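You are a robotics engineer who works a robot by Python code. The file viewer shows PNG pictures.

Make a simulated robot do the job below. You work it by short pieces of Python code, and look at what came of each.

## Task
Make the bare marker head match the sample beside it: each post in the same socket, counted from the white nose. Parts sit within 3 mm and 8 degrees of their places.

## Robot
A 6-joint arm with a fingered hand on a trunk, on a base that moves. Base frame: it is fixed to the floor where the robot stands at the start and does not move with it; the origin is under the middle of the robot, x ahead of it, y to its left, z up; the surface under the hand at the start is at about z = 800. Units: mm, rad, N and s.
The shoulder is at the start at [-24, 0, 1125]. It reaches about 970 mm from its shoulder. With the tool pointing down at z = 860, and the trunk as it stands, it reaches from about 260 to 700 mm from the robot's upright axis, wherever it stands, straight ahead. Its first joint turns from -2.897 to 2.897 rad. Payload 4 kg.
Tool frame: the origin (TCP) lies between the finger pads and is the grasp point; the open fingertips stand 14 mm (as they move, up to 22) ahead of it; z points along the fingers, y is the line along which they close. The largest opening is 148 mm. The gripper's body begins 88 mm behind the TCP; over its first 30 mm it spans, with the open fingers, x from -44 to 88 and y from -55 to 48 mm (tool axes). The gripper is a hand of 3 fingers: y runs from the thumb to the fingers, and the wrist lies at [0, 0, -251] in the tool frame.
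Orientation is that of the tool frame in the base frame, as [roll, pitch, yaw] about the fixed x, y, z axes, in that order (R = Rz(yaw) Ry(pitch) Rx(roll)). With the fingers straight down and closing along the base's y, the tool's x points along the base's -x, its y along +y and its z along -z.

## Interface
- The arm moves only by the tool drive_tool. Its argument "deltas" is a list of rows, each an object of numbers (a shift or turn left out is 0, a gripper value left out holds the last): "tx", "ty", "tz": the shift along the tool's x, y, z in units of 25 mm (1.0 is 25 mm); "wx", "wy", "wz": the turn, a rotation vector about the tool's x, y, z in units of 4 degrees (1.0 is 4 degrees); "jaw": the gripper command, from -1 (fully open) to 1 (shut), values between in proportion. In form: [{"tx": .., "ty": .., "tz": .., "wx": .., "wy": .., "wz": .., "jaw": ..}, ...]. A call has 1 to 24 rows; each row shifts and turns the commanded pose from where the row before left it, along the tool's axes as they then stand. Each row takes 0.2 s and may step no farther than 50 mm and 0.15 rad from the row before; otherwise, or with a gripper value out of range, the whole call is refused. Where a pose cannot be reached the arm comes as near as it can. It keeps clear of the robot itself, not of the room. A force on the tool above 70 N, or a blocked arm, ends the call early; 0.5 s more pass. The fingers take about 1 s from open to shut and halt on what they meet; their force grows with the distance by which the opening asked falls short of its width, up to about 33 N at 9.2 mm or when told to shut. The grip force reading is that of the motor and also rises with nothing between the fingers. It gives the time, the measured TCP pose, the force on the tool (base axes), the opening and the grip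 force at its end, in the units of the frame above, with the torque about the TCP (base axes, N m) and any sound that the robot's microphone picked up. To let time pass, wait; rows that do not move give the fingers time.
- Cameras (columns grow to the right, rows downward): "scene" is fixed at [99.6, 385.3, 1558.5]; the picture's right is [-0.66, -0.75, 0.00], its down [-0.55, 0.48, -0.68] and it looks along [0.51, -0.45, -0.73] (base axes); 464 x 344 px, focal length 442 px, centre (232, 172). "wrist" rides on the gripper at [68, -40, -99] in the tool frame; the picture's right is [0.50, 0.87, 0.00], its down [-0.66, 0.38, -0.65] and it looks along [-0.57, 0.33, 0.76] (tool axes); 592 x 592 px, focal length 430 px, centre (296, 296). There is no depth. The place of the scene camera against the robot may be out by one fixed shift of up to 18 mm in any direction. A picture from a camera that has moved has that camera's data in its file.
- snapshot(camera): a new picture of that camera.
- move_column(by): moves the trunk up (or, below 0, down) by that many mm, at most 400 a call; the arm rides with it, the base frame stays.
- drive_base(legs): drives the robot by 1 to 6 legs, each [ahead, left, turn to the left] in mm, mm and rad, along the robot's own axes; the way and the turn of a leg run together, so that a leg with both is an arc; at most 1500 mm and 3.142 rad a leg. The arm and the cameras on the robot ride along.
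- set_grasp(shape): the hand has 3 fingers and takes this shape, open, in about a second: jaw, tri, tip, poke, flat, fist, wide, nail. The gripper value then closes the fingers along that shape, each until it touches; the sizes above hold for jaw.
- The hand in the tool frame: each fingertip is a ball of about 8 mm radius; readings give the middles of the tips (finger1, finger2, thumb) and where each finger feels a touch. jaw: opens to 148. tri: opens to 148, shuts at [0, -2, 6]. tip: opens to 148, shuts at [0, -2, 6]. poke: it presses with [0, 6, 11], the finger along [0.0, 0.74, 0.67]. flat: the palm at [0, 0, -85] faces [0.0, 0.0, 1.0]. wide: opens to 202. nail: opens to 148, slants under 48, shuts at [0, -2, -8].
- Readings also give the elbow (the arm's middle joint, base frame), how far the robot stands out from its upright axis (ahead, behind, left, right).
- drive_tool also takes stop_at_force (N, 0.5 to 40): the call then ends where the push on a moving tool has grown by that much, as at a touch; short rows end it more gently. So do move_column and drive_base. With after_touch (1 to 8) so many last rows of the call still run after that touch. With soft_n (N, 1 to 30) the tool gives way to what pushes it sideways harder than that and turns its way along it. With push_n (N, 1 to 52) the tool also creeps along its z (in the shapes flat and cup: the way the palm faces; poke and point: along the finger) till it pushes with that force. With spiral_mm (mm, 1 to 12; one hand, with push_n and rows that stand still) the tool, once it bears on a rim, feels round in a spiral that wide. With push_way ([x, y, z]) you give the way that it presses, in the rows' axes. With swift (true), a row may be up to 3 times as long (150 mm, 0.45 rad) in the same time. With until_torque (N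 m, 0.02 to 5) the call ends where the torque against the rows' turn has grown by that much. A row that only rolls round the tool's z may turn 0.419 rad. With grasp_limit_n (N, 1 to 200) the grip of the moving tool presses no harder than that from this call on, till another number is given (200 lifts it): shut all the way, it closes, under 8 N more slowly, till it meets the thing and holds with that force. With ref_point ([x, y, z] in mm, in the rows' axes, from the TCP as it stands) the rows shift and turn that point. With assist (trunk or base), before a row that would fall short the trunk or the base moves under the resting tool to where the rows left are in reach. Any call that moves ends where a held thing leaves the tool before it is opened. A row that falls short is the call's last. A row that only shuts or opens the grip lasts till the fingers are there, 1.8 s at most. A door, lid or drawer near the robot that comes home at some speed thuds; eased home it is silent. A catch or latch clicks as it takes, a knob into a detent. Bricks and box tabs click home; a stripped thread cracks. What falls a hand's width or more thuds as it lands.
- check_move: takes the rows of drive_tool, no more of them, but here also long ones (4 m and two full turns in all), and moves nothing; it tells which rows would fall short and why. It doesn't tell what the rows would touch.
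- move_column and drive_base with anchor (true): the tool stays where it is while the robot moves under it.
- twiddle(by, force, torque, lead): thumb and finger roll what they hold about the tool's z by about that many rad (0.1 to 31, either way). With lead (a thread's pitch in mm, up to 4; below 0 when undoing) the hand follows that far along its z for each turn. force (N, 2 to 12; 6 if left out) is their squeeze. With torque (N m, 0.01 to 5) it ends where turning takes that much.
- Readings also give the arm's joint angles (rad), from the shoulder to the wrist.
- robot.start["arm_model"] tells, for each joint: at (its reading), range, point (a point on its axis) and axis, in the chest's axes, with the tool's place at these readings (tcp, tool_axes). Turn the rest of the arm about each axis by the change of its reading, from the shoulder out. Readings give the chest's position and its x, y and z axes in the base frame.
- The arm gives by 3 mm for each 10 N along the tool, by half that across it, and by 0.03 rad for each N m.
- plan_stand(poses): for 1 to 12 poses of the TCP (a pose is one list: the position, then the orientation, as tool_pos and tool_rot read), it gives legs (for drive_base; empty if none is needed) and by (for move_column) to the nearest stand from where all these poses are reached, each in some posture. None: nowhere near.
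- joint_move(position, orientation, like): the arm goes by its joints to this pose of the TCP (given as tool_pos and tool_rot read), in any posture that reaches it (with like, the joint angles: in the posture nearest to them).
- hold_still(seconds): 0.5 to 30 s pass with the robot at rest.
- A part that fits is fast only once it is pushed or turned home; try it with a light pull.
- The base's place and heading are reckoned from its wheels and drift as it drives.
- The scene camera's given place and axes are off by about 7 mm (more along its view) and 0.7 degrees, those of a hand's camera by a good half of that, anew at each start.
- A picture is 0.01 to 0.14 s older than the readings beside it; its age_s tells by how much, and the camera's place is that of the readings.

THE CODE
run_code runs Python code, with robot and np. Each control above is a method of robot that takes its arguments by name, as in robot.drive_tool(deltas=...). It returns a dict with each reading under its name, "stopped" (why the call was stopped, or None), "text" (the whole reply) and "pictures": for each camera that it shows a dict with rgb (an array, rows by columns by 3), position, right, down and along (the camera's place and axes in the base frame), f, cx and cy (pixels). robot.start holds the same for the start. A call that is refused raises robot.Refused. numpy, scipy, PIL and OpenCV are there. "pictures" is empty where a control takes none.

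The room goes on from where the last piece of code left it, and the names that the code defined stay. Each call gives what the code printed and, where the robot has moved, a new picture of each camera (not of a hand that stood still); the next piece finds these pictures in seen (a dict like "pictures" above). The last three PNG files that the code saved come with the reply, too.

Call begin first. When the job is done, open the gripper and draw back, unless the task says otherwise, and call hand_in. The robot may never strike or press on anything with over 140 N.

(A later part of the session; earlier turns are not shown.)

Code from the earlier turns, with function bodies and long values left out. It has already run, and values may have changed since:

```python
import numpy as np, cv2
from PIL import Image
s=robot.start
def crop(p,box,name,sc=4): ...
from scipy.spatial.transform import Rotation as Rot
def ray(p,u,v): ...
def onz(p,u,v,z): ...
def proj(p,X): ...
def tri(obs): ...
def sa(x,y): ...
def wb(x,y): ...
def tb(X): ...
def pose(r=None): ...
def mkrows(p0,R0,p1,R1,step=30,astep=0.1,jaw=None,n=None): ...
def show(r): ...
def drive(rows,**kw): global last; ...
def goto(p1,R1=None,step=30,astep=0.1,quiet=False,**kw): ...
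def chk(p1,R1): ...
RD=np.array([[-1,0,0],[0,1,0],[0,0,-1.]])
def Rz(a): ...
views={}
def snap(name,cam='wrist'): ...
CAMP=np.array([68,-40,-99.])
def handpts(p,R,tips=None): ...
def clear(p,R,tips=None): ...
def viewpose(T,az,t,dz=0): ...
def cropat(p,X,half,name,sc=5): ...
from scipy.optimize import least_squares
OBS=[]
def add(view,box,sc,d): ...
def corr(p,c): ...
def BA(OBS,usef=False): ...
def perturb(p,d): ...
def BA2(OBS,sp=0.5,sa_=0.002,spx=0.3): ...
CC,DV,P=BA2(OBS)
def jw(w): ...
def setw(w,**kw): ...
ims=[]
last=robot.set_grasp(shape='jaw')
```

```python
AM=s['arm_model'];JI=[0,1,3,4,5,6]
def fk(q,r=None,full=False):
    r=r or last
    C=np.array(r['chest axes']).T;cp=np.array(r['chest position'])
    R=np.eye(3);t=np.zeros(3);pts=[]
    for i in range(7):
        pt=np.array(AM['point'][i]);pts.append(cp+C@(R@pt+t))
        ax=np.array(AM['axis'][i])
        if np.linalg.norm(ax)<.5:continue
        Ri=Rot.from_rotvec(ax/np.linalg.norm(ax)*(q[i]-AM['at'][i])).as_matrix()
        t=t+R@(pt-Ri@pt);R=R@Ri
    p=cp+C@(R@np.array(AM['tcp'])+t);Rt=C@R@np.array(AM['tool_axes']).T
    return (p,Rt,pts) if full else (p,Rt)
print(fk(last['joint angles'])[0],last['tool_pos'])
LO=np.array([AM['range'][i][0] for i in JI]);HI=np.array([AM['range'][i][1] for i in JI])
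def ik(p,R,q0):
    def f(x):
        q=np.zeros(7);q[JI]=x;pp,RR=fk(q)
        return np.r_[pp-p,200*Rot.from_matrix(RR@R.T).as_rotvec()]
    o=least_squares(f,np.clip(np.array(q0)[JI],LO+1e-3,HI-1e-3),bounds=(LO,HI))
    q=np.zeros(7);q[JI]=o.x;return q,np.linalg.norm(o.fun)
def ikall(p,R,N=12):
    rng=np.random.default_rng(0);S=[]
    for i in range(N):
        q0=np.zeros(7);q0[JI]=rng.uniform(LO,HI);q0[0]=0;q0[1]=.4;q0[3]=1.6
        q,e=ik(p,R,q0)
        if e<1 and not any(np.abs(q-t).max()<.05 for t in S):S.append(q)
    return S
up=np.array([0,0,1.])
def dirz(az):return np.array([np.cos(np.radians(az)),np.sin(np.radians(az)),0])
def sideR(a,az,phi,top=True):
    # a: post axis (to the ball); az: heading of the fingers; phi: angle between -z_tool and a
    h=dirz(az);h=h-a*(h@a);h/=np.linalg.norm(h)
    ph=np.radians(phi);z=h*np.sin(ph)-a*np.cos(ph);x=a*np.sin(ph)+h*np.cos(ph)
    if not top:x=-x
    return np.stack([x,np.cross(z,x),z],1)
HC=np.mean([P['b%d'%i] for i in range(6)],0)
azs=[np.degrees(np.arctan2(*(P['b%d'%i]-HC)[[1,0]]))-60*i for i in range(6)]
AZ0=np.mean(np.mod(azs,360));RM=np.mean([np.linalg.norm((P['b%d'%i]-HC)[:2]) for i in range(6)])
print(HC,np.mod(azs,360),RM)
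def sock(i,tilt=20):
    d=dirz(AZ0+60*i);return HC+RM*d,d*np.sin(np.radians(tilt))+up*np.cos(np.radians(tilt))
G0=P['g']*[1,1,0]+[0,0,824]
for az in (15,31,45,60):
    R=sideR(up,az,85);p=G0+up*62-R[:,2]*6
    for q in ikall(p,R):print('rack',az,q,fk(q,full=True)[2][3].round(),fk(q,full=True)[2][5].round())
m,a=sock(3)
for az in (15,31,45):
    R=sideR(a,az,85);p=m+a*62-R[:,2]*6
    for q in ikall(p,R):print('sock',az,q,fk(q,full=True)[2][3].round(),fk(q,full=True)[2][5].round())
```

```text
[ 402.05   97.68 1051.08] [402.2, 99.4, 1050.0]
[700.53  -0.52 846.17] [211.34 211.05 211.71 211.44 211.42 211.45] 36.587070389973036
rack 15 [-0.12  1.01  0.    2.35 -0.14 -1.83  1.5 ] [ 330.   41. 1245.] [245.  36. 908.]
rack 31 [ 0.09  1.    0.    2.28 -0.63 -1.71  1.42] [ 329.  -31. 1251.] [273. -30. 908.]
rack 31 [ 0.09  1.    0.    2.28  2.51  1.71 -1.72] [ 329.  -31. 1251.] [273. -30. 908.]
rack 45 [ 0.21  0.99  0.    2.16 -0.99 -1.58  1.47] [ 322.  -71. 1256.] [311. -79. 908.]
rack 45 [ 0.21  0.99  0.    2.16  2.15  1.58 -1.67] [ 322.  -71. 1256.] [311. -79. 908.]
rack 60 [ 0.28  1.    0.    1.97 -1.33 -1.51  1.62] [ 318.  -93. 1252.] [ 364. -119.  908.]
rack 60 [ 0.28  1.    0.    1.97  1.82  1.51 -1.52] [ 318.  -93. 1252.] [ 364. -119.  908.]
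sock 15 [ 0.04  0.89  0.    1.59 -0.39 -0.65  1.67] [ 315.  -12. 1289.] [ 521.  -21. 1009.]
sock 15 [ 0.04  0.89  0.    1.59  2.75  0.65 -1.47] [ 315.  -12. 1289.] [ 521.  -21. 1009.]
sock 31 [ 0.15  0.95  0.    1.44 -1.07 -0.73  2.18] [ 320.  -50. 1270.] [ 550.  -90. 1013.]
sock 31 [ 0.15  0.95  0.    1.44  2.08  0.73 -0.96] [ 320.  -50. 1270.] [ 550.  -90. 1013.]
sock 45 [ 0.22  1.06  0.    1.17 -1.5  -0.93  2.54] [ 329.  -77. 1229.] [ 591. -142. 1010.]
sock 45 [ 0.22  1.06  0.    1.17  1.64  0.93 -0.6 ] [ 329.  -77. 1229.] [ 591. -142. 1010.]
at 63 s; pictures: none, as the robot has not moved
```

```python
def rows_from_poses(PS):
    rows=[]
    for (p0,R0),(p1,R1) in zip(PS[:-1],PS[1:]):
        t=R0.T@(p1-p0)/25;w=Rot.from_matrix(R0.T@R1).as_rotvec()/np.radians(4)
        rows.append(dict(zip(['tx','ty','tz','wx','wy','wz'],map(float,np.r_[t,w]))))
    return rows
def jpath(q1,step=25,astep=0.1):
    q0=np.array(last['joint angles']);p0,R0=pose();pf,Rf=fk(q0)
    for N in range(2,200):
        PS=[]
        for t in np.linspace(0,1,N+1):
            p,R=fk(q0+(q1-q0)*t)
            PS.append((p+(p0-pf)*(1-t),Rot.from_rotvec(Rot.from_matrix(R0@Rf.T).as_rotvec()*(1-t)).as_matrix()@R))
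        if all(np.linalg.norm(b[0]-a[0])<step and Rot.from_matrix(a[1].T@b[1]).magnitude()<astep for a,b in zip(PS[:-1],PS[1:])):return PS
def runposes(PS,**kw):
    rows=rows_from_poses(PS)
    for i in range(0,len(rows),24):
        r=drive(rows[i:i+24],**kw)
        if r['stopped']:print('STOPPED',r['text']);break
    show(r);print(r['joint angles']);return r
def pathinfo(PS):
    C=[clear(p,R) for p,R in PS];return dict(n=len(PS),board=min(c['board'] for c in C),z=min(c['z'] for c in C))
setw(36)
q=np.array(last['joint angles']);q[6]=1.5
PS=jpath(q,astep=0.14);print(pathinfo(PS));runposes(PS)
Rg=sideR(up,42,85)
pg=G0+up*62-Rg[:,2]*6
p1=pg-Rg[:,2]*30+up*130
q1,e=ik(p1,Rg,[0.2,1,0,2.2,-0.9,-1.6,1.45]);print(q1,e)
PS=jpath(q1);print(pathinfo(PS))
for p,R in PS[::3]:print(p,R[:,2])
```

```text
{'n': 22, 'board': 999, 'z': 1034}
{'stopped': None, 'clock': 68.7, 'tool_pos': [401.3, 96.9, 1051.2], 'tool_rot': [3.137, -0.005, 0.332], 'wrist_force': [-0.6, 0.2, 0.0], 'wrist_torque': [0.01, 0.0, 0.02], 'grip_width': 36.7, 'grip_force': 0.0}
[-0.241, 0.134, 0.0, 1.943, -0.044, 0.93, 1.506]
[ 0.27  0.58  0.    2.42 -1.01 -1.5   1.61] 4.971838302693118e-13
{'n': 26, 'board': 157, 'z': 931}
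[ 401.3   96.9 1051.2] [ 0.01 -0.   -1.  ]
[ 452.23   63.84 1016.2 ] [ 0.2  -0.04 -0.98]
[493.42  39.01 990.9 ] [ 0.37 -0.03 -0.93]
[523.08  25.68 973.33] [ 0.52  0.01 -0.85]
[539.7   24.47 962.46] [ 0.64  0.11 -0.76]
[542.46  33.53 958.73] [ 0.72  0.24 -0.65]
[531.64  48.97 963.76] [ 0.76  0.39 -0.52]
[508.9   65.4  979.58] [ 0.77  0.53 -0.36]
[ 477.18   76.6  1007.32] [ 0.75  0.64 -0.16]
at 69 s; pictures: scene, wrist
```

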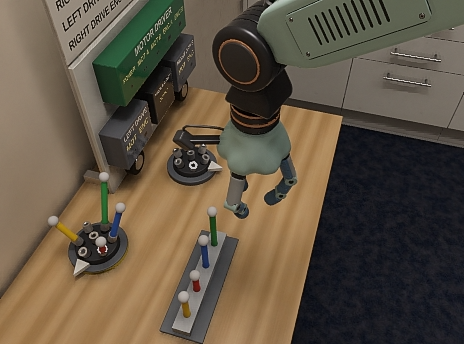

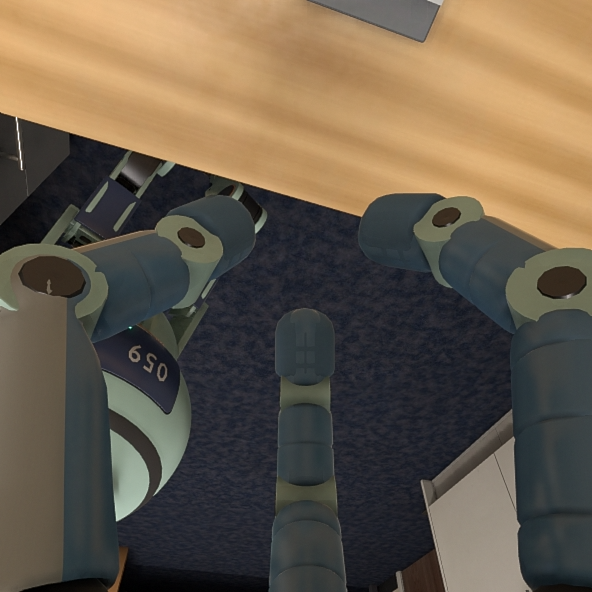

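```python
def seg(a,b,n=6):return [a+(b-a)*t for t in np.linspace(0,1,n)]
LEN=dict(g=104.4,b=85.3,r=49.1,y=64.8)
OBST={k:seg(P[k]-up*LEN[k],P[k]) for k in 'gbry'}
for k in 'gbry':OBST['S'+k]=seg(P['sc'],P['S'+k])
def handpts(p,R,tips=None):
    tips=tips if tips is not None else last['fingertips']
    Q=[]
    for t in tips:
        t=np.array(t,float);r=np.hypot(*t[:2]);u=np.array([t[0],t[1],0])/r;Z=np.array([0,0,1.])
        k1=u*(r+12)+Z*-12;k2=u*(0.55*r+36)+Z*-38;k3=u*38+Z*-90
        Q+=[(t,9),(k1,11),((k1+k2)/2,11),(k2,13),((k2+k3)/2,13)]
    Q+=[(np.array([0,0,-115.]),52),(CAMP+np.array([5,-3,-10]),26),(np.array([0,0,-170.]),45),(np.array([0,0,-251.]),62)]
    return [(p+R@q,r) for q,r in Q]
def boxd(q,lo,hi):
    t=tb(q);return np.linalg.norm(np.maximum(np.maximum(lo-t,t-hi),0))
BOX=[(np.array(a,float),np.array(b,float)) for a,b in [((686,-361.5,886),(740,-243,976)),((686,-640,886),(740,-388,976)),((684,-620,1022),(740,-283,1130)),((730,-660,800),(760,-225,1500)),((686,-330,825),(740,-270,890))]]
def clear(p,R,tips=None,skip=()):
    H=handpts(np.array(p,float),R,tips)
    d=dict(board=min(boxd(q,*b)-r for q,r in H for b in BOX),z=min(q[2]-r for q,r in H))
    d['posts']=min((np.linalg.norm(q-o)-r-(10 if i==len(O)-1 else 6),k) for k,O in OBST.items() if k not in skip for i,o in enumerate(O) for q,r in H)
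    return d
def pathinfo(PS,skip=()):
    C=[clear(p,R,skip=skip) for p,R in PS];return dict(n=len(PS),board=round(min(c['board'] for c in C)),z=round(min(c['z'] for c in C)),posts=min(c['posts'] for c in C))
for dz,back in [(130,30),(170,50),(200,60)]:
    p1=pg-Rg[:,2]*back+up*dz
    q1,e=ik(p1,Rg,[0.2,1,0,2.2,-0.9,-1.6,1.45]);print(q1,e,pathinfo(jpath(q1)))
```

```text
[ 0.27  0.58  0.    2.42 -1.01 -1.5   1.61] 4.971838302693118e-13 {'n': 26, 'board': 174, 'z': 932, 'posts': (np.float64(23.19441218934295), 'g')}
[ 0.33  0.44  0.    2.47 -1.07 -1.47  1.69] 2.915130117392917e-13 {'n': 26, 'board': 189, 'z': 962, 'posts': (np.float64(60.87318833494113), 'g')}
[ 0.37  0.33  0.    2.49 -1.11 -1.44  1.76] 1.729312289583588e-13 {'n': 26, 'board': 196, 'z': 985, 'posts': (np.float64(74.3000564995622), 'g')}
at 69 s; pictures: none, as the robot has not moved
```

```python
p1=pg-Rg[:,2]*50+up*170
q1,e=ik(p1,Rg,[0.2,1,0,2.2,-0.9,-1.6,1.45])
PS=jpath(q1,astep=0.08);r=runposes(PS)
print(pose()[0]-p1,np.degrees(Rot.from_matrix(pose()[1]@Rg.T).as_rotvec()),r['elbow'],r['chest position'])
snap('G1');
```

```text
{'stopped': None, 'clock': 74.7, 'tool_pos': [450.4, 66.1, 1062.4], 'tool_rot': [-3.121, -1.481, 0.713], 'wrist_force': [-0.1, -0.8, 0.0], 'wrist_torque': [0.0, -0.01, 0.04], 'grip_width': 36.5, 'grip_force': 0.0}
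[0.333, 0.429, 0.0, 2.475, -1.072, -1.464, 1.693]
[-0.01  1.35  1.52] [-0.02  0.18  0.03] [198.8, -64.1, 1423.6] [-54.3, -0.9, 1130.0]
at 75 s; pictures: scene, wrist
```

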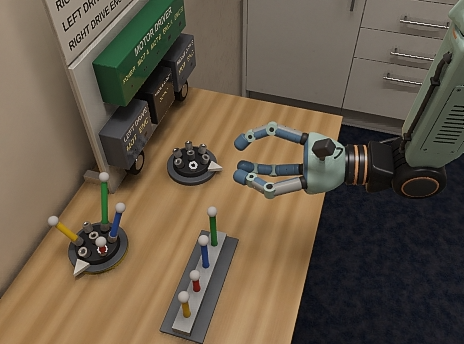

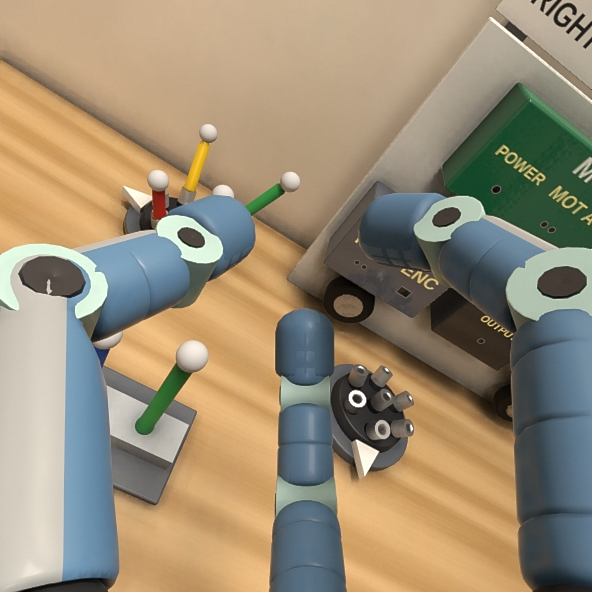

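```python
def overlay(nm,keys,box,sc,f,extra=None):
    p=corr(views[nm],CC)
    im=np.array(Image.fromarray(p['rgb']).crop(box).resize(((box[2]-box[0])*sc,(box[3]-box[1])*sc),Image.LANCZOS))
    X=[P[k] for k in keys]+list(extra or [])
    for x in X:
        if (x-p['position'])@p['along']<10:continue
        u=(proj(p,x)-box[:2])*sc
        cv2.drawMarker(im,(int(round(u[0])),int(round(u[1]))),(255,0,255),cv2.MARKER_CROSS,9,1)
    Image.fromarray(im).save(f)
for nm,dz in [('G2',70),('G3',0)]:
    p1=pg-Rg[:,2]*45+up*dz
    p0,R0=pose();print(pathinfo([(p0+(p1-p0)*t,Rg) for t in np.linspace(0,1,8)]))
    goto(p1,Rg,step=15);last=robot.hold_still(seconds=0.5);snap(nm)
K=['g','b','r','y','Sg','Sb','Sr','Sy','bnt','kgn','kgf','pgn','jack1','jack2','enc']+['b%d'%i for i in range(6)]+['bc']
overlay('G1',K,(100,110,430,510),3,'a.png');overlay('G2',K,(100,110,500,540),3,'b.png');overlay('G3',K,(0,0,592,592),2,'c.png')
```

```text
{'n': 8, 'board': 248, 'z': 907, 'posts': (np.float64(30.26524195594638), 'g')}
{'stopped': None, 'clock': 76.5, 'tool_pos': [455.4, 69.2, 958.4], 'tool_rot': [-3.135, -1.488, 0.727], 'wrist_force': [-0.6, -0.3, 0.7], 'wrist_torque': [0.04, -0.01, -0.04], 'grip_width': 36.5, 'grip_force': 0.1}
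  err [ 1.29  1.12 -2.04] [ 0.19 -0.17  0.03]
{'n': 8, 'board': 246, 'z': 837, 'posts': (np.float64(24.70396572936461), 'g')}
{'stopped': None, 'clock': 78.4, 'tool_pos': [453.1, 67.5, 890.6], 'tool_rot': [-3.137, -1.485, 0.732], 'wrist_force': [-0.2, 0.1, -0.9], 'wrist_torque': [0.03, -0.02, -0.02], 'grip_width': 36.5, 'grip_force': 0.0}
  err [-1.01 -0.58  0.16] [ 0.07 -0.05  0.2 ]
at 79 s; pictures: scene, wrist, a.png, b.png, c.png
```

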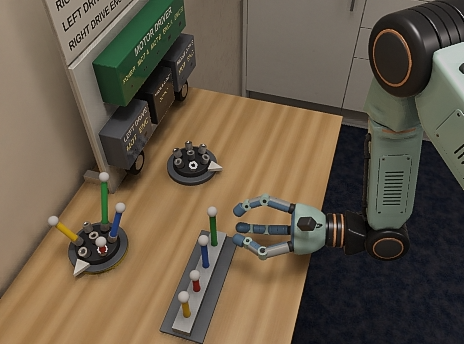

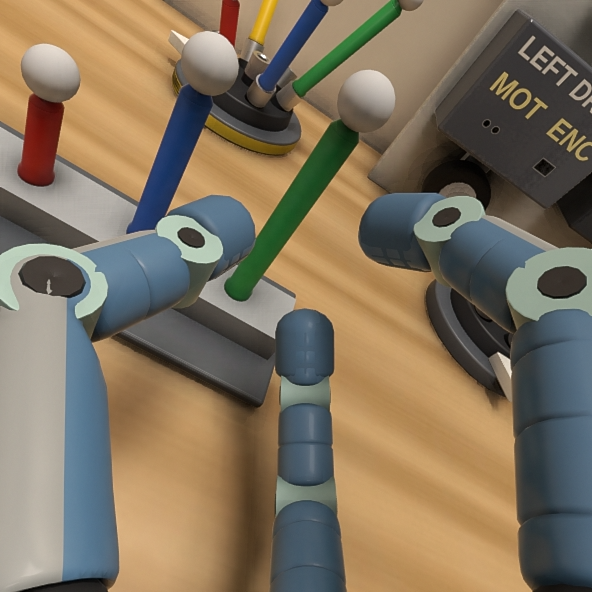

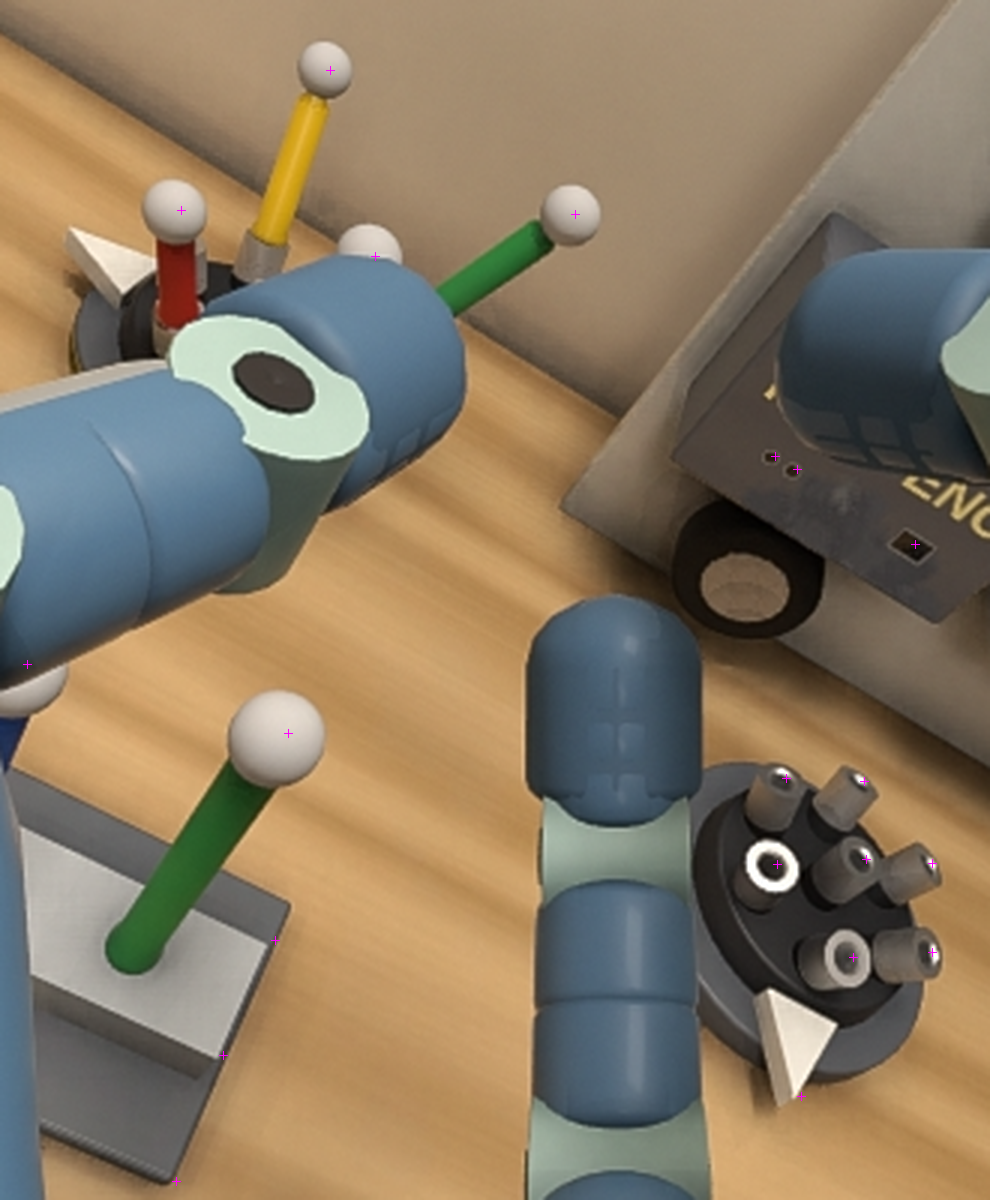

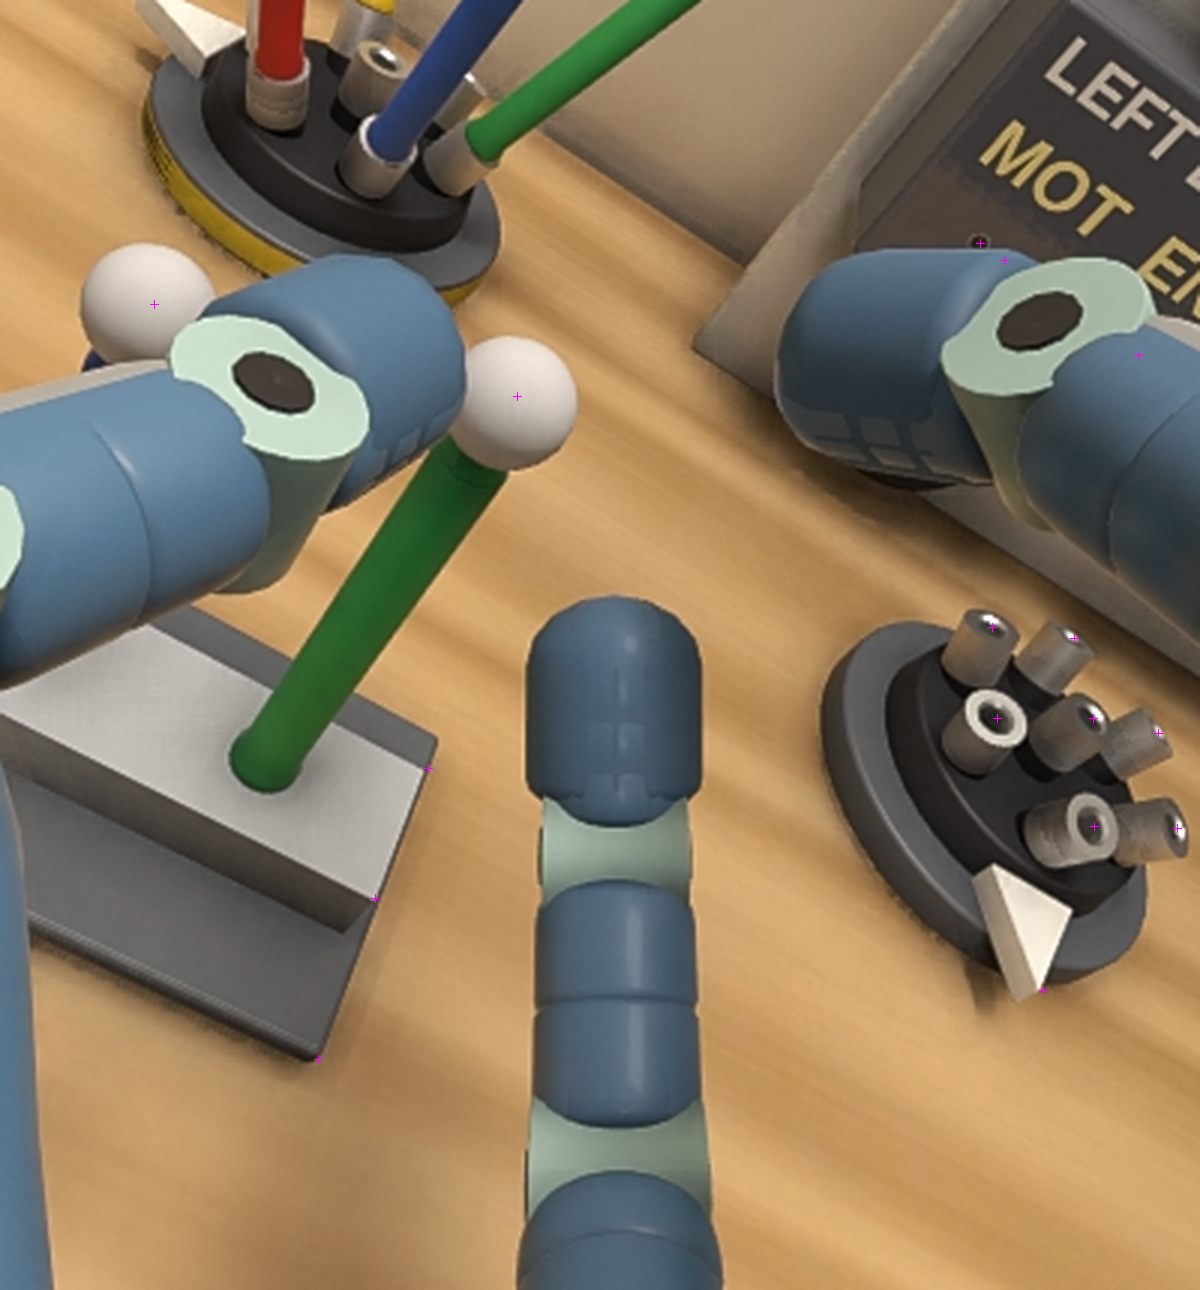

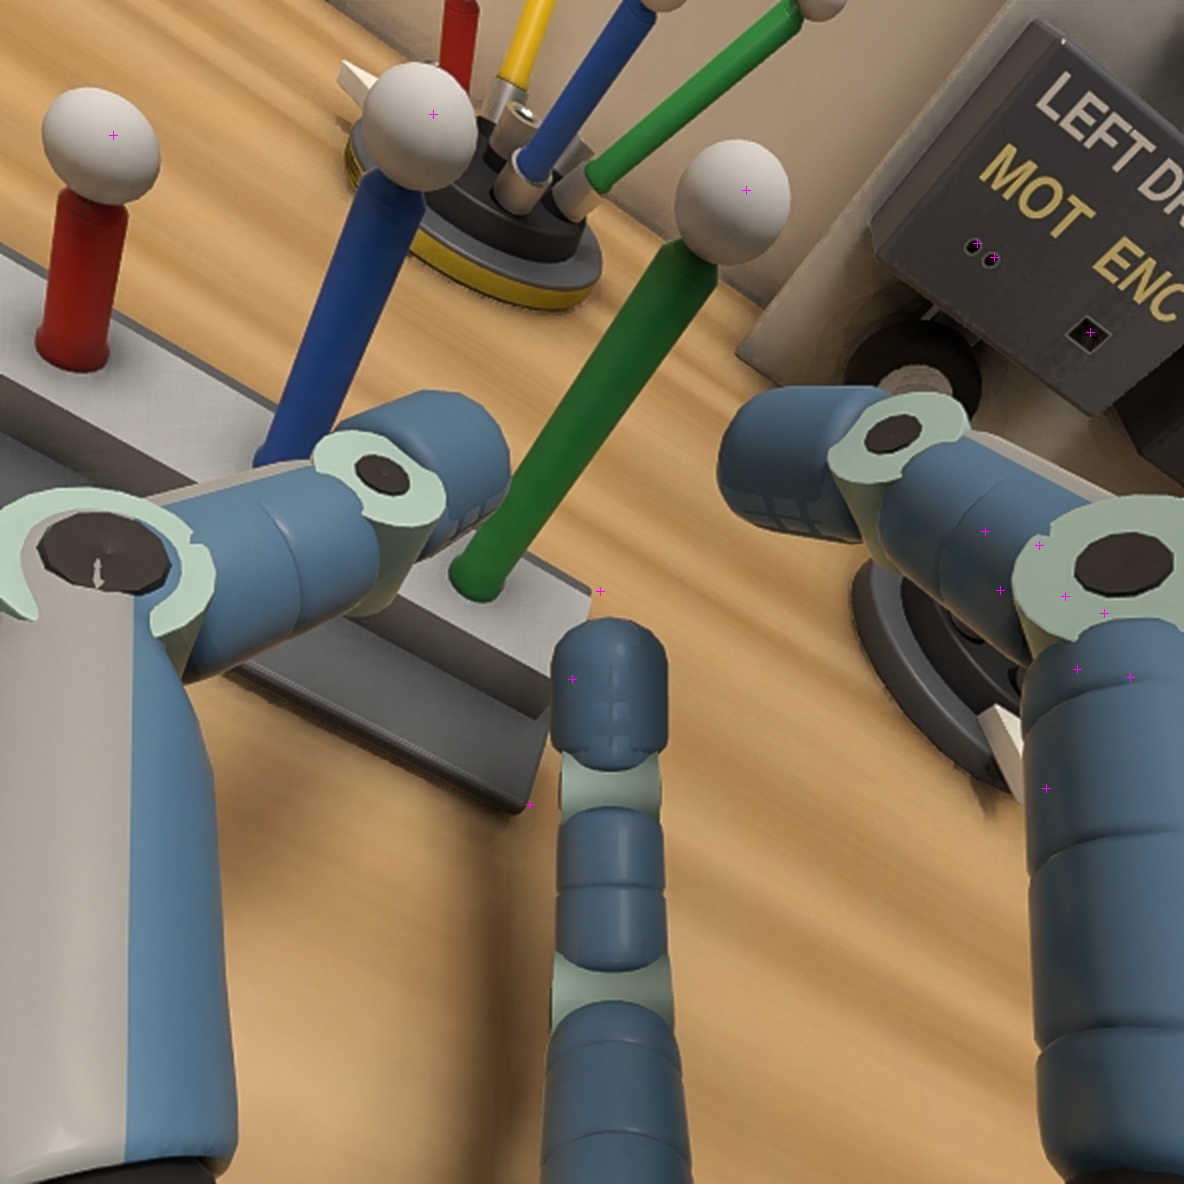

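```python
add('G1',(100,110),3,dict(Sy=(325,69),Sr=(175,211),Sg=(571,215),g=(277,738),b5=(772,866),b0=(847,958),bc=(860,860),b4=(781,778),b3=(859,782),b2=(927,863),b1=(929,953),jack1=(770,457),jack2=(792,470),enc=(913,546),kgf=(267,945),kgn=(217,1058),bnt=(793,1098),bn5=(771,989),bn1=(838,1025),snt=(72,228)))
add('G2',(100,110),3,dict(g=(511,402),b=(148,303),b5=(996,717),b0=(1092,827),bc=(1090,717),b4=(991,628),b1=(1176,827),jack1=(978,243),kgf=(424,771),kgn=(371,901),bn5=(994,864),bn1=(1073,911),bnt=(1040,992),sc=(386,57)))
add('G3',(0,0),2,dict(g=(733.5,202),b=(419.5,126),r=(101.5,146),jack1=(972,247),jack2=(991,260),enc=(1088,335),kgf=(590,597),sc=(524,113)))
OBS=[o for o in OBS if o[1]!='LDtl']
CC,DV,P=BA2(OBS,sp=0.7,sa_=0.002,spx=0.4)
for v in DV:print(v,DV[v][:3],np.degrees(DV[v][3:]))
for k in P:print(k,P[k],tb(P[k]))
p=corr(views['G3'],CC)
d=np.linalg.norm(P['g']-p['position']);print(d,'ball r',57/2/429.5*d*np.cos(np.radians(25)))
```

```text
px rms 0.9621836789100187 cam [-2.85 -2.33  0.55] [-0.24 -0.07 -0.22] sd [0.32 0.34 0.79] [0.05 0.05 0.09]
B1 [-0.56 -0.87  0.46] [-0.    0.03 -0.12]
B2 [-0.01 -0.26  0.09] [ 0.07 -0.03  0.03]
B3 [1.05 0.72 0.3 ] [ 0.03 -0.03 -0.02]
B4 [-1.2   0.08  0.13] [0.09 0.05 0.03]
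G1 [ 0.16 -0.47  0.25] [0.03 0.04 0.04]
G2 [-0.26  0.13 -1.29] [-0.07  0.01 -0.05]
G3 [0.58 0.07 0.77] [-0.09  0.04  0.03]
R1 [ 0.08 -0.18 -1.4 ] [-0.07  0.02 -0.08]
R2 [-0.46  0.51 -0.37] [-0.04  0.02  0.09]
R3 [-0.1   0.11 -0.09] [0.03 0.06 0.08]
S1 [ 0.12 -0.53  0.37] [-0.01 -0.04 -0.01]
S2 [-0.47  0.01 -0.09] [-0.04  0.   -0.02]
S3 [0.59 0.59 0.15] [ 0.01  0.   -0.  ]
W0 [0.4  0.07 0.1 ] [ 0.03 -0.04  0.  ]
BTbl [790.06  21.94 885.57] [ 688.38 -388.08  885.57]
BTtl [790.51  22.72 973.22] [ 689.17 -387.65  973.22]
Gbl [ 731.92  110.14 1022.28] [ 683.98 -282.55 1022.28]
LDbl [713.85 145.78 885.99] [ 686.85 -242.7   885.99]
LDbr [777.27  45.7  885.17] [ 689.66 -361.13  885.17]
LDtr [775.64  45.02 973.63] [ 687.91 -360.88  973.63]
Sb [608.64 220.61 924.78] [ 635.22 -124.38  924.78]
Sg [675.88 210.27 943.13] [ 687.52 -167.88  943.13]
Sr [592.26 278.32 891.02] [650.9  -66.5  891.02]
Sy [677.48 323.43 906.08] [747.17 -71.72 906.08]
b [465.22 144.9  907.83] [ 473.31 -115.41  907.83]
b0 [669.25 -19.02 844.8 ] [ 563.76 -360.96  844.8 ]
b1 [701.03 -36.67 845.33] [ 581.9  -392.45  845.33]
b2 [733.   -17.47 844.36] [ 619.18 -392.47  844.36]
b3 [731.38  18.91 845.46] [ 636.53 -360.46  845.46]
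b4 [699.53  36.71 844.86] [ 618.4  -328.79  844.86]
b5 [668.37  17.39 844.96] [ 581.75 -329.3   844.96]
bc [700.4    0.02 848.82] [ 600.25 -360.69  848.82]
bn1 [669.68 -34.97 822.68] [ 555.91 -374.85  822.68]
bn5 [655.2  -11.57 823.08] [ 555.55 -347.34  823.08]
bnt [635.96 -39.47 822.65] [ 524.69 -361.34  822.65]
enc [758.5   71.07 909.18] [ 686.64 -329.72  909.18]
g [491.74 102.53 926.89] [ 474.23 -165.38  926.89]
jack1 [739.98 122.34 903.71] [ 697.17 -276.24  903.71]
jack2 [719.69 117.67 914.28] [ 677.37 -269.8   914.28]
kgf [521.67  86.11 823.5 ] [ 491.42 -194.87  823.5 ]
kgn [494.38  69.16 823.08] [ 459.3  -195.34  823.08]
kyf [410.8  263.53 821.86] [487.77  14.29 821.86]
kyn [382.91 246.21 822.81] [454.96  13.8  822.81]
out [813.68 -21.16 909.93] [ 686.43 -437.18  909.93]
pgn [476.71  52.77 805.41] [ 435.72 -200.29  805.41]
pyn [360.52 237.45 804.61] [431.26  17.83 804.61]
r [438.7  187.13 871.5 ] [472.34 -65.56 871.5 ]
s0 [629.22 307.46 845.56] [697.58 -60.56 845.56]
s4 [681.39 272.39 845.38] [ 724.24 -117.47  845.38]
sc [645.22 274.84 849.14] [694.49 -96.75 849.14]
snt [611.92 341.91 823.06] [700.5  -22.13 823.06]
y [411.92 229.44 887.45] [471.18 -15.51 887.45]
156.41969740278662 ball r 9.406950196411563
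at 79 s; pictures: none, as the robot has not moved
```

```python
OBS=[o for o in OBS if not o[1].startswith('jack')]
CC,DV,P=BA2(OBS,sp=0.7,sa_=0.002,spx=0.4)
HC=np.mean([P['b%d'%i] for i in range(6)],0)
azs=[np.degrees(np.arctan2(*(P['b%d'%i]-HC)[[1,0]]))-60*i for i in range(6)]
AZ0=np.mean(np.mod(azs,360));RM=np.mean([np.linalg.norm((P['b%d'%i]-HC)[:2]) for i in range(6)])
print(HC,AZ0,RM,P['g'])
def fine(p1,R1,n=2,tol=0.4,**kw):
    global last
    for i in range(n):
        p,R=pose()
        if np.linalg.norm(p-p1)<tol and Rot.from_matrix(R@R1.T).magnitude()<0.004:break
        goto(p1,R1,quiet=True,**kw)
    p,R=pose();print('fine err',p-p1,np.degrees(Rot.from_matrix(R@R1.T).as_rotvec()),last['wrist_force'])
G0=P['g']-up*LEN['g']
Rg=sideR(up,42,86)
pg=G0+up*60-Rg@np.array([0,-4.3,5.5])
goto(pg-Rg[:,2]*25,Rg,step=8,quiet=True);fine(pg-Rg[:,2]*25,Rg)
goto(pg,Rg,step=5,stop_at_force=4);fine(pg,Rg)
last=robot.hold_still(seconds=0.5);snap('G4');print(last['text'])
overlay('G4',['g','b'],(0,0,592,592),2,'a.png',extra=[G0+up*t for t in (0,20,40,60,80)])
```

```text
px rms 0.291144201540721 cam [-2.77 -2.25  0.43] [-0.24 -0.08 -0.2 ] sd [0.32 0.33 0.79] [0.05 0.05 0.09]
[700.35  -0.02 845.08] 211.3708536395592 36.58720966986097 [491.71 102.49 927.  ]
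fine err [-0.78 -0.84 -0.12] [ 0.05  0.12 -0.09] [0.2, 0.4, -0.2]
{'stopped': None, 'clock': 82.7, 'tool_pos': [490.6, 94.7, 882.5], 'tool_rot': [-3.115, -1.5, 0.705], 'wrist_force': [0.0, -0.1, 0.1], 'wrist_torque': [0.01, 0.01, 0.01], 'grip_width': 36.5, 'grip_force': 0.0}
  err [ 0.09 -0.92 -0.48] [ 0.04  0.11 -0.09]
fine err [0.29 0.58 0.12] [ 0.12  0.03 -0.03] [0.6, -0.2, -1.1]
clock: 84.1
tool_pos: [490.9, 96.2, 883.1]
tool_rot: [-3.115, -1.5, 0.706]
wrist_force: [0.6, -0.6, 0.5]
mean force: [-0.12, 0.11, -0.08]
wrist_torque: [0.01, -0.01, 0.02]
grip_width: 36.5
grip_force: 0.0
shape: jaw
fingertips: [[23.2, 13.2, 6.9], [-23.1, 13.4, 6.2], [-0.5, -25.8, 5.9]]
joint angles: [0.195, 1.011, 0.0, 2.168, -0.929, -1.621, 1.454]
elbow: [324.9, -67.3, 1245.8]
trunk travel left (down, up): [-275.0, 42.0]
robot x, y, heading: [0.2, -1.0, -0.002]
stands out: [517.0, 278.0, 346.0, 260.0]
chest position: [-54.2, -0.8, 1130.0]
chest axes: [[0.9912, 0.0, -0.1322], [0.0, 1.0, 0.0], [0.1322, 0.0, 0.9912]]
at 84 s; pictures: scene, wrist, a.png
```

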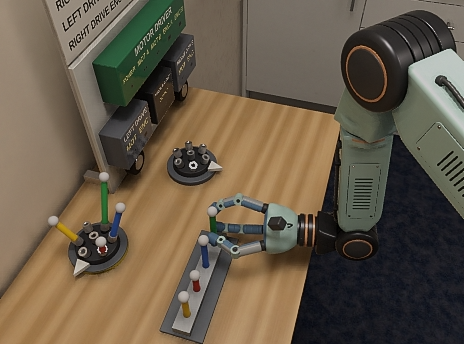

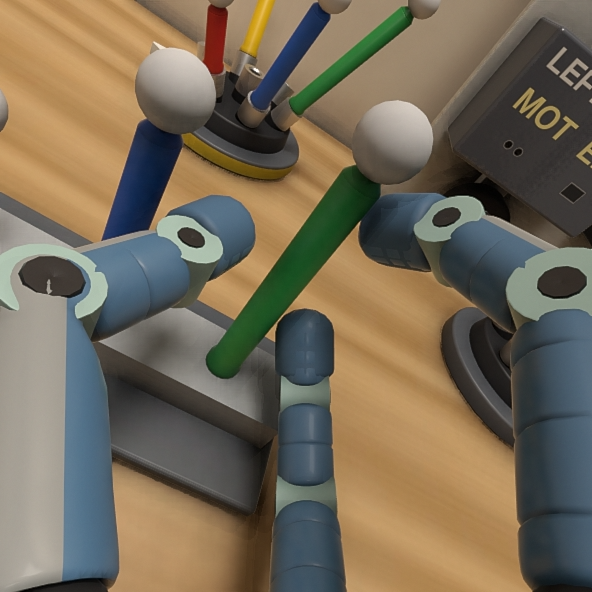

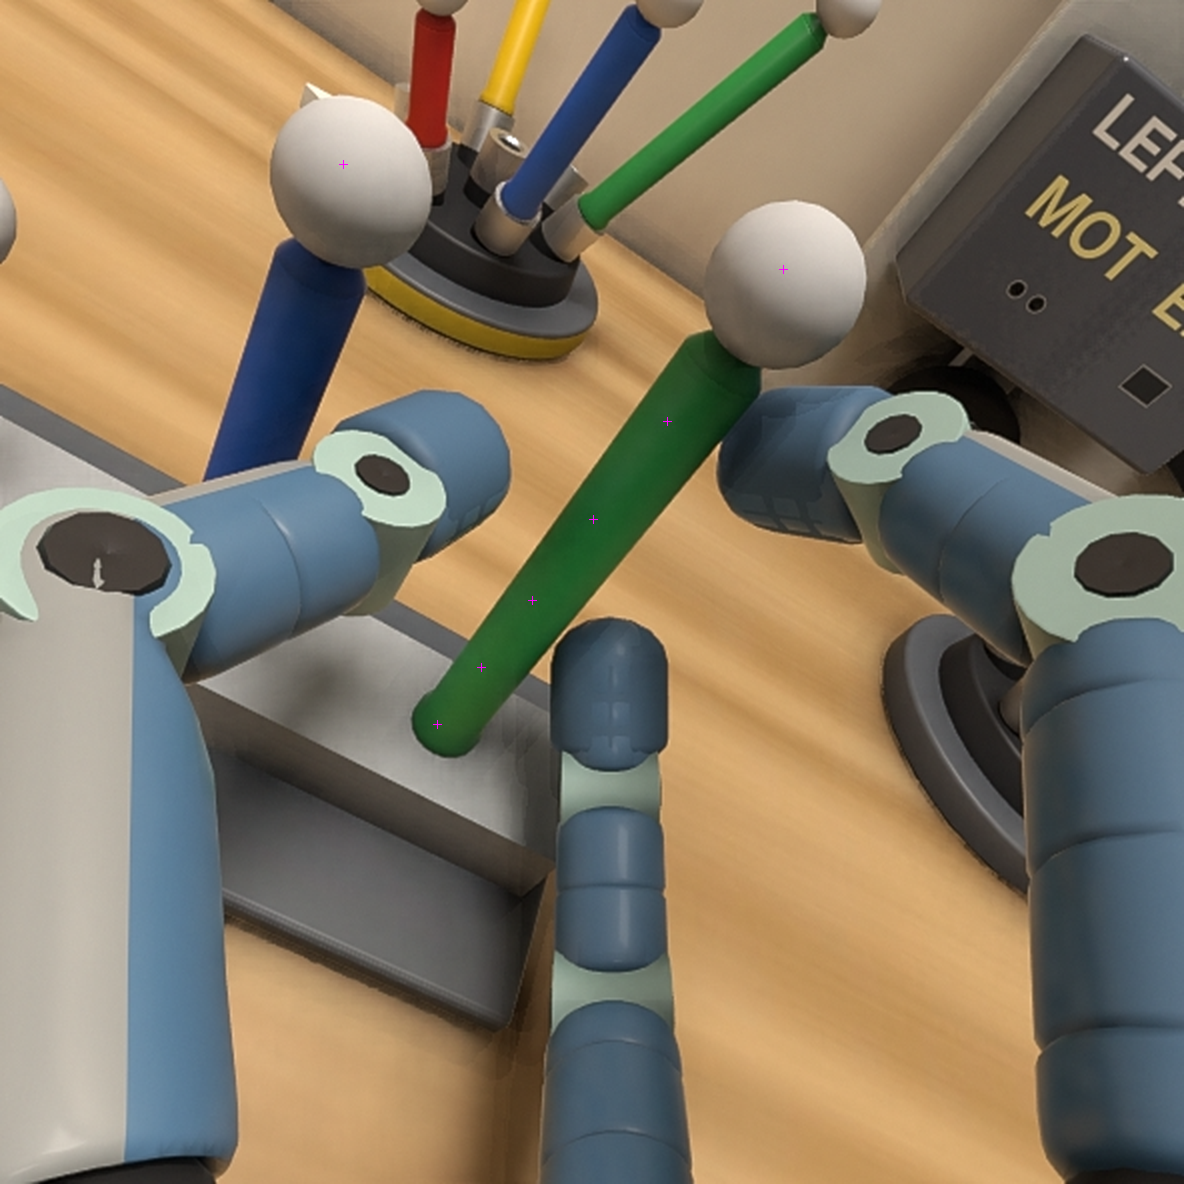

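```python
from scipy.ndimage import map_coordinates, gaussian_filter
def rays(p,uv):
    uv=np.atleast_2d(uv)
    d=p['along']+np.outer((uv[:,0]-p['cx'])/p['f'],p['right'])+np.outer((uv[:,1]-p['cy'])/p['f'],p['down'])
    return d/np.linalg.norm(d,axis=1)[:,None]
def samp(img,uv):
    return np.stack([map_coordinates(img[...,c],[uv[...,1]-.5,uv[...,0]-.5],order=1,mode='nearest') for c in range(3)],-1)
def perp(a):
    u=np.cross(a,[0.3,0.5,0.81]);u/=np.linalg.norm(u);return u,np.cross(a,u)
def fitball(p,X,R=9.5,w0=8):
    img=gaussian_filter(p['rgb'].astype(float),(0.6,0.6,0))
    d=X-p['position'];D=np.linalg.norm(d);d=d/D;al=np.arcsin(R/D)
    for w in (w0,w0/2,2.5,2):
        u,v=perp(d);th=np.linspace(0,2*np.pi,90,endpoint=False)
        off=np.linspace(-w,w,int(8*w)+1)/p['f']
        A=al+off
        dirs=np.cos(A)[None,:,None]*d+np.sin(A)[None,:,None]*(np.cos(th)[:,None,None]*u+np.sin(th)[:,None,None]*v)
        uv=proj(p,p['position']+100*dirs);I=samp(img,uv)
        g=np.linalg.norm(np.gradient(I,axis=1),axis=2);j=g.argmax(1)
        ok=(j>0)&(j<len(off)-1)&(g.max(1)>2)
        E=dirs[np.arange(len(th)),j][ok]
        def f(x):
            dd=d+x[0]*u+x[1]*v;dd/=np.linalg.norm(dd);return (np.arccos(np.clip(E@dd,-1,1))-x[2])*p['f']
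        o=least_squares(f,[0,0,al],loss='cauchy',f_scale=0.4,x_scale=1/p['f'])
        d=d+o.x[0]*u+o.x[1]*v;d/=np.linalg.norm(d);al=o.x[2]
    return d,al,(np.abs(o.fun)<0.5).sum()
for v in ['G1','G2','G3','G4','R1','R2','R3']:
    p=corr(views[v],CC)
    for k in 'gbry':
        uv=proj(p,P[k])
        if v[0]=='G' and k in 'ry' or (v in('G1','G2') and k=='b'):continue
        d,al,n=fitball(p,P[k],w0=10 if v[0]=='G' else 5);D=np.linalg.norm(P[k]-p['position'])
        print(v,k,n,'R',round(D*np.sin(al),2),'off',p['position']+d*D-P[k])
```

```text
G1 g 71 R 9.32 off [-0.54  0.35 -0.25]
G2 g 69 R 9.36 off [ 0.47 -0.14  0.5 ]
G3 g 85 R 9.39 off [-0.31 -0.09 -1.21]
G3 b 86 R 9.43 off [-0.26 -0.36 -1.16]
G4 g 80 R 9.29 off [ 0.1  -1.44 -1.49]
G4 b 87 R 9.35 off [ 0.91 -1.72 -1.46]
R1 g 78 R 9.39 off [0.32 0.97 0.8 ]
R1 b 73 R 9.36 off [0.21 0.83 0.74]
R1 r 71 R 9.36 off [0.01 1.03 0.88]
R1 y 75 R 9.37 off [-0.16  0.96  1.04]
R2 g 76 R 9.32 off [ 0.38 -0.43  0.38]
R2 b 73 R 9.33 off [ 0.63 -0.65  0.34]
R2 r 73 R 9.35 off [ 0.83 -0.52  0.28]
R2 y 73 R 9.31 off [ 0.94 -0.33  0.3 ]
R3 g 75 R 9.41 off [ 0.18 -0.05  0.26]
R3 b 75 R 9.36 off [ 0.09 -0.27  0.2 ]
R3 r 64 R 9.33 off [ 0.23 -0.46  0.23]
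R3 y 68 R 9.24 off [ 0.39 -0.14  0.25]
at 84 s; pictures: none, as the robot has not moved
```

```python
RB=9.35
def balltool(nm,Xguess,w0=10):
    p=corr(views[nm],CC);d,al,n=fitball(p,Xguess,RB,w0);X=p['position']+d*RB/np.sin(al)
    tp,R=p['tool'];return X,R.T@(X-tp),n
print(balltool('G4',P['g']))
setw(24);
r=drive([dict(jaw=1)],grasp_limit_n=6);last=robot.hold_still(seconds=1);print(last['text'])
snap('G5');print(balltool('G5',P['g']))
```

```text
(array([492.39, 101.27, 925.33]), array([42.44, -2.85,  1.5 ]), np.int64(79))
clock: 87.1
tool_pos: [490.9, 96.2, 883.1]
tool_rot: [-3.115, -1.501, 0.706]
wrist_force: [-0.5, 0.5, -0.6]
mean force: [0.14, 0.23, 0.03]
wrist_torque: [0.01, -0.01, -0.04]
grip_width: 12.5
grip_force: 6.2
shape: jaw
fingertips: [[10.7, 6.1, 5.0], [-4.4, 4.3, 4.9], [0.1, -16.8, 5.8]]
touch: [[7.0, 2.3, 5.0], [-3.4, 1.2, 6.4], [-0.3, -12.6, 7.1]]
joint angles: [0.195, 1.011, 0.0, 2.168, -0.929, -1.621, 1.454]
elbow: [324.9, -67.3, 1245.8]
trunk travel left (down, up): [-275.0, 42.0]
robot x, y, heading: [0.2, -1.0, -0.002]
stands out: [510.0, 278.0, 346.0, 260.0]
chest position: [-54.2, -0.8, 1130.0]
chest axes: [[0.9912, 0.0, -0.1322], [0.0, 1.0, 0.0], [0.1322, 0.0, 0.9912]]
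(array([491.84, 106.07, 925.95]), array([43.24, -6.79,  4.3 ]), np.int64(78))
at 87 s; pictures: scene, wrist
```

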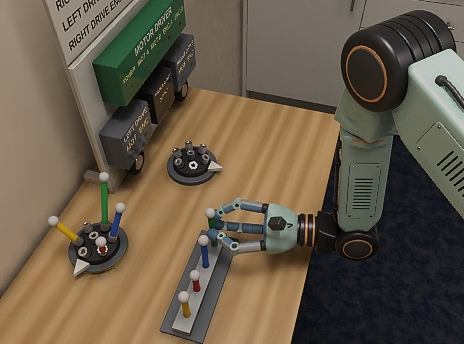

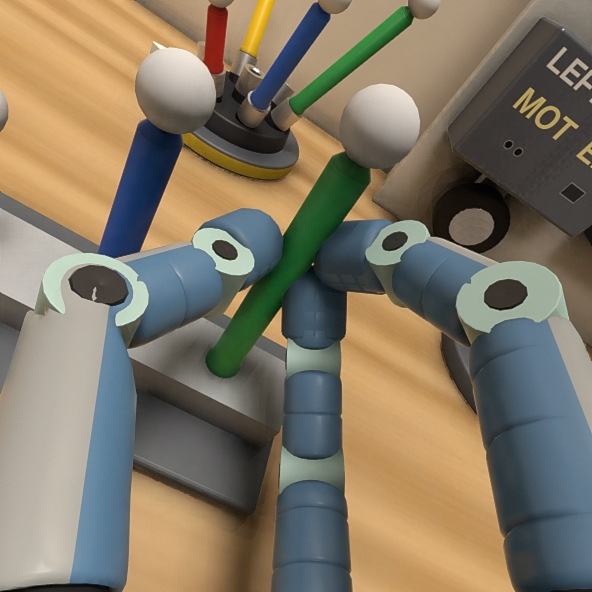

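```python
r=drive([dict(jaw=1),{},{}],grasp_limit_n=16);last=robot.hold_still(seconds=0.7)
print({k:last[k] for k in ['mean force','grip_width','grip_force','fingertips','touch']})
snap('G6');print(balltool('G6',P['g']+[0,3,0]))
p0,R0=pose()
for i in range(4):
    r=goto(p0+up*8*(i+1),R0,step=3,stop_at_force=8,quiet=True);print(r['tool_pos'],r['wrist_force'],r['grip_width'],r.get('touch'))
    if r['stopped']:break
last=robot.hold_still(seconds=0.7);print(last['text'])
snap('G7');print(balltool('G7',pose()[0]+pose()[1]@np.array([43,-6.5,4])))
crop(views['G7'],(150,60,450,460),'a.png',3)
```

```text
{'mean force': [-0.06, 0.47, 0.27], 'grip_width': 12.0, 'grip_force': 15.8, 'fingertips': [[8.4, 5.2, 2.5], [-3.0, 5.0, 3.6], [-0.7, -16.5, 5.2]], 'touch': [None, [-1.0, 2.8, 5.5], [-0.2, -10.9, 6.7]]}
(array([492.17, 105.83, 926.12]), array([43.42, -6.35,  4.43]), np.int64(79))
[491.4, 97.3, 891.3] [0.2, -0.1, -0.4] 11.9 [None, [0.1, 3.2, 5.2], [-0.2, -10.7, 6.9]]
[489.3, 94.8, 897.9] [0.1, 0.4, -0.5] 11.9 [None, [0.5, 2.9, 4.5], [-0.5, -11.0, 7.2]]
[489.5, 98.0, 908.1] [-0.2, 0.6, -1.1] 11.9 [None, [0.0, 3.4, 4.4], [-0.2, -11.1, 7.5]]
[492.9, 95.9, 914.7] [0.4, 0.4, -0.2] 11.9 [None, [0.3, 1.8, 5.2], [0.4, -10.8, 7.4]]
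clock: 93.5
tool_pos: [492.9, 95.8, 914.6]
tool_rot: [-3.117, -1.503, 0.7]
wrist_force: [-0.1, -0.1, -0.1]
mean force: [-0.15, -0.19, -0.08]
wrist_torque: [-0.02, -0.01, -0.03]
grip_width: 11.9
grip_force: 15.5
shape: jaw
fingertips: [[8.4, 5.2, 2.5], [-3.0, 5.0, 3.6], [-0.7, -16.5, 5.2]]
touch: [-, [0.1, 2.5, 5.4], [-0.3, -11.4, 8.0]]
joint angles: [0.197, 0.916, 0.0, 2.225, -0.92, -1.6, 1.484]
elbow: [313.1, -64.6, 1281.7]
trunk travel left (down, up): [-275.0, 42.0]
robot x, y, heading: [0.2, -1.0, -0.002]
stands out: [511.0, 278.0, 346.0, 260.0]
chest position: [-54.2, -0.8, 1130.0]
chest axes: [[0.9912, 0.0, -0.1322], [0.0, 1.0, 0.0], [0.1322, 0.0, 0.9912]]
(array([491.95, 105.95, 960.47]), array([46.16, -8.31,  2.9 ]), np.int64(81))
at 94 s; pictures: scene, wrist, a.png
```

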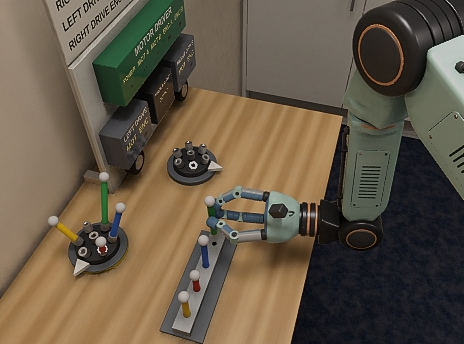

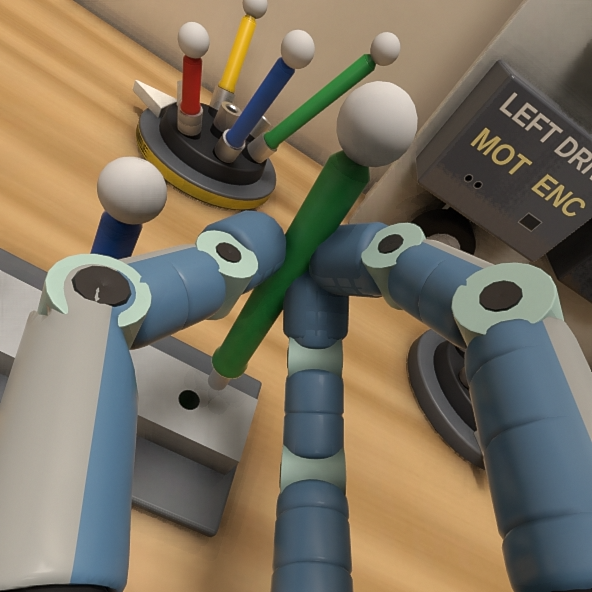

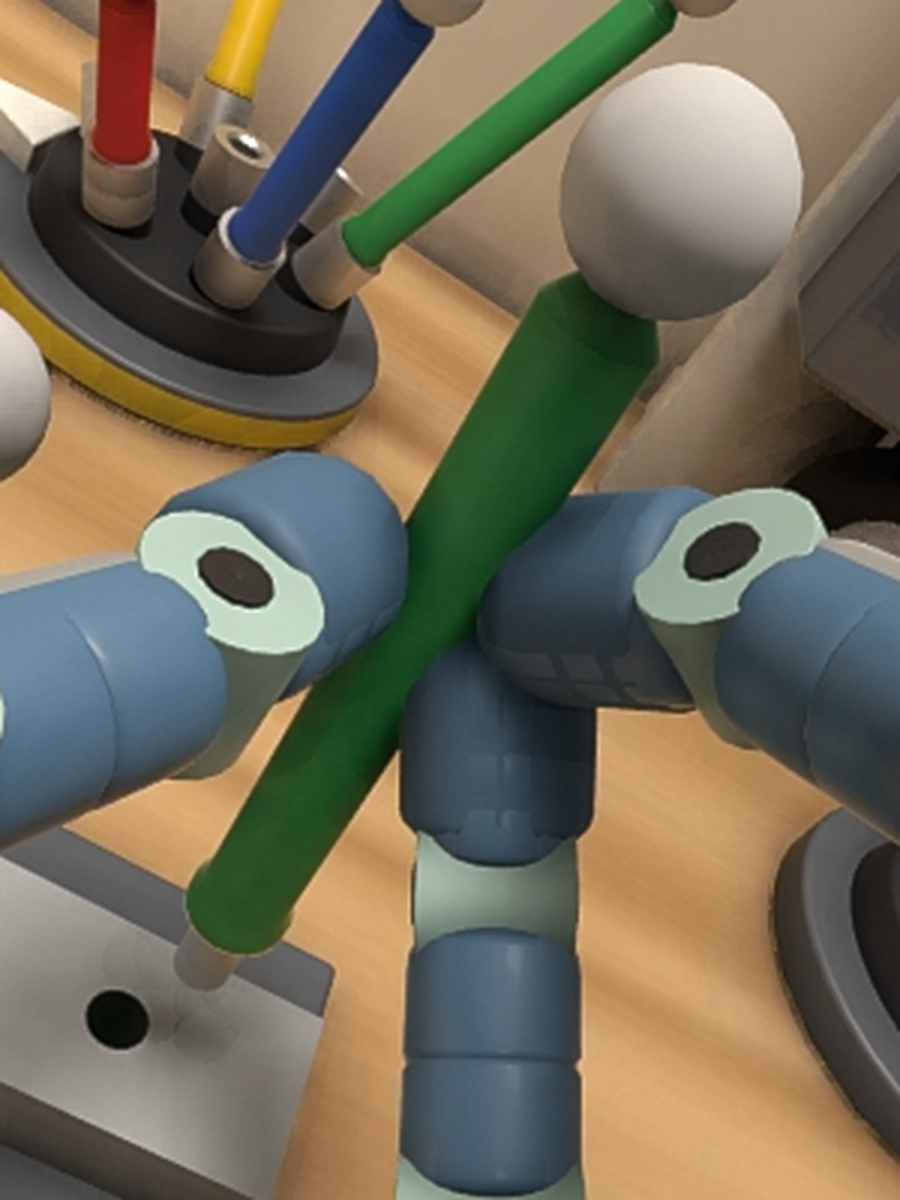

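```python
last=robot.hold_still(seconds=2);snap('G8');print(balltool('G8',pose()[0]+pose()[1]@np.array([46,-8,3])))
crop(views['G8'],(170,330,270,430),'a.png',10)
crop(views['G4'],(175,315,275,415),'b.png',10)
crop(snap('sc1','scene'),(180,180,260,260),'c.png',10)
```

```text
(array([491.96, 106.05, 960.48]), array([46.16, -8.3 ,  2.9 ]), np.int64(80))
at 96 s; pictures: scene, wrist, a.png, b.png, c.png
```

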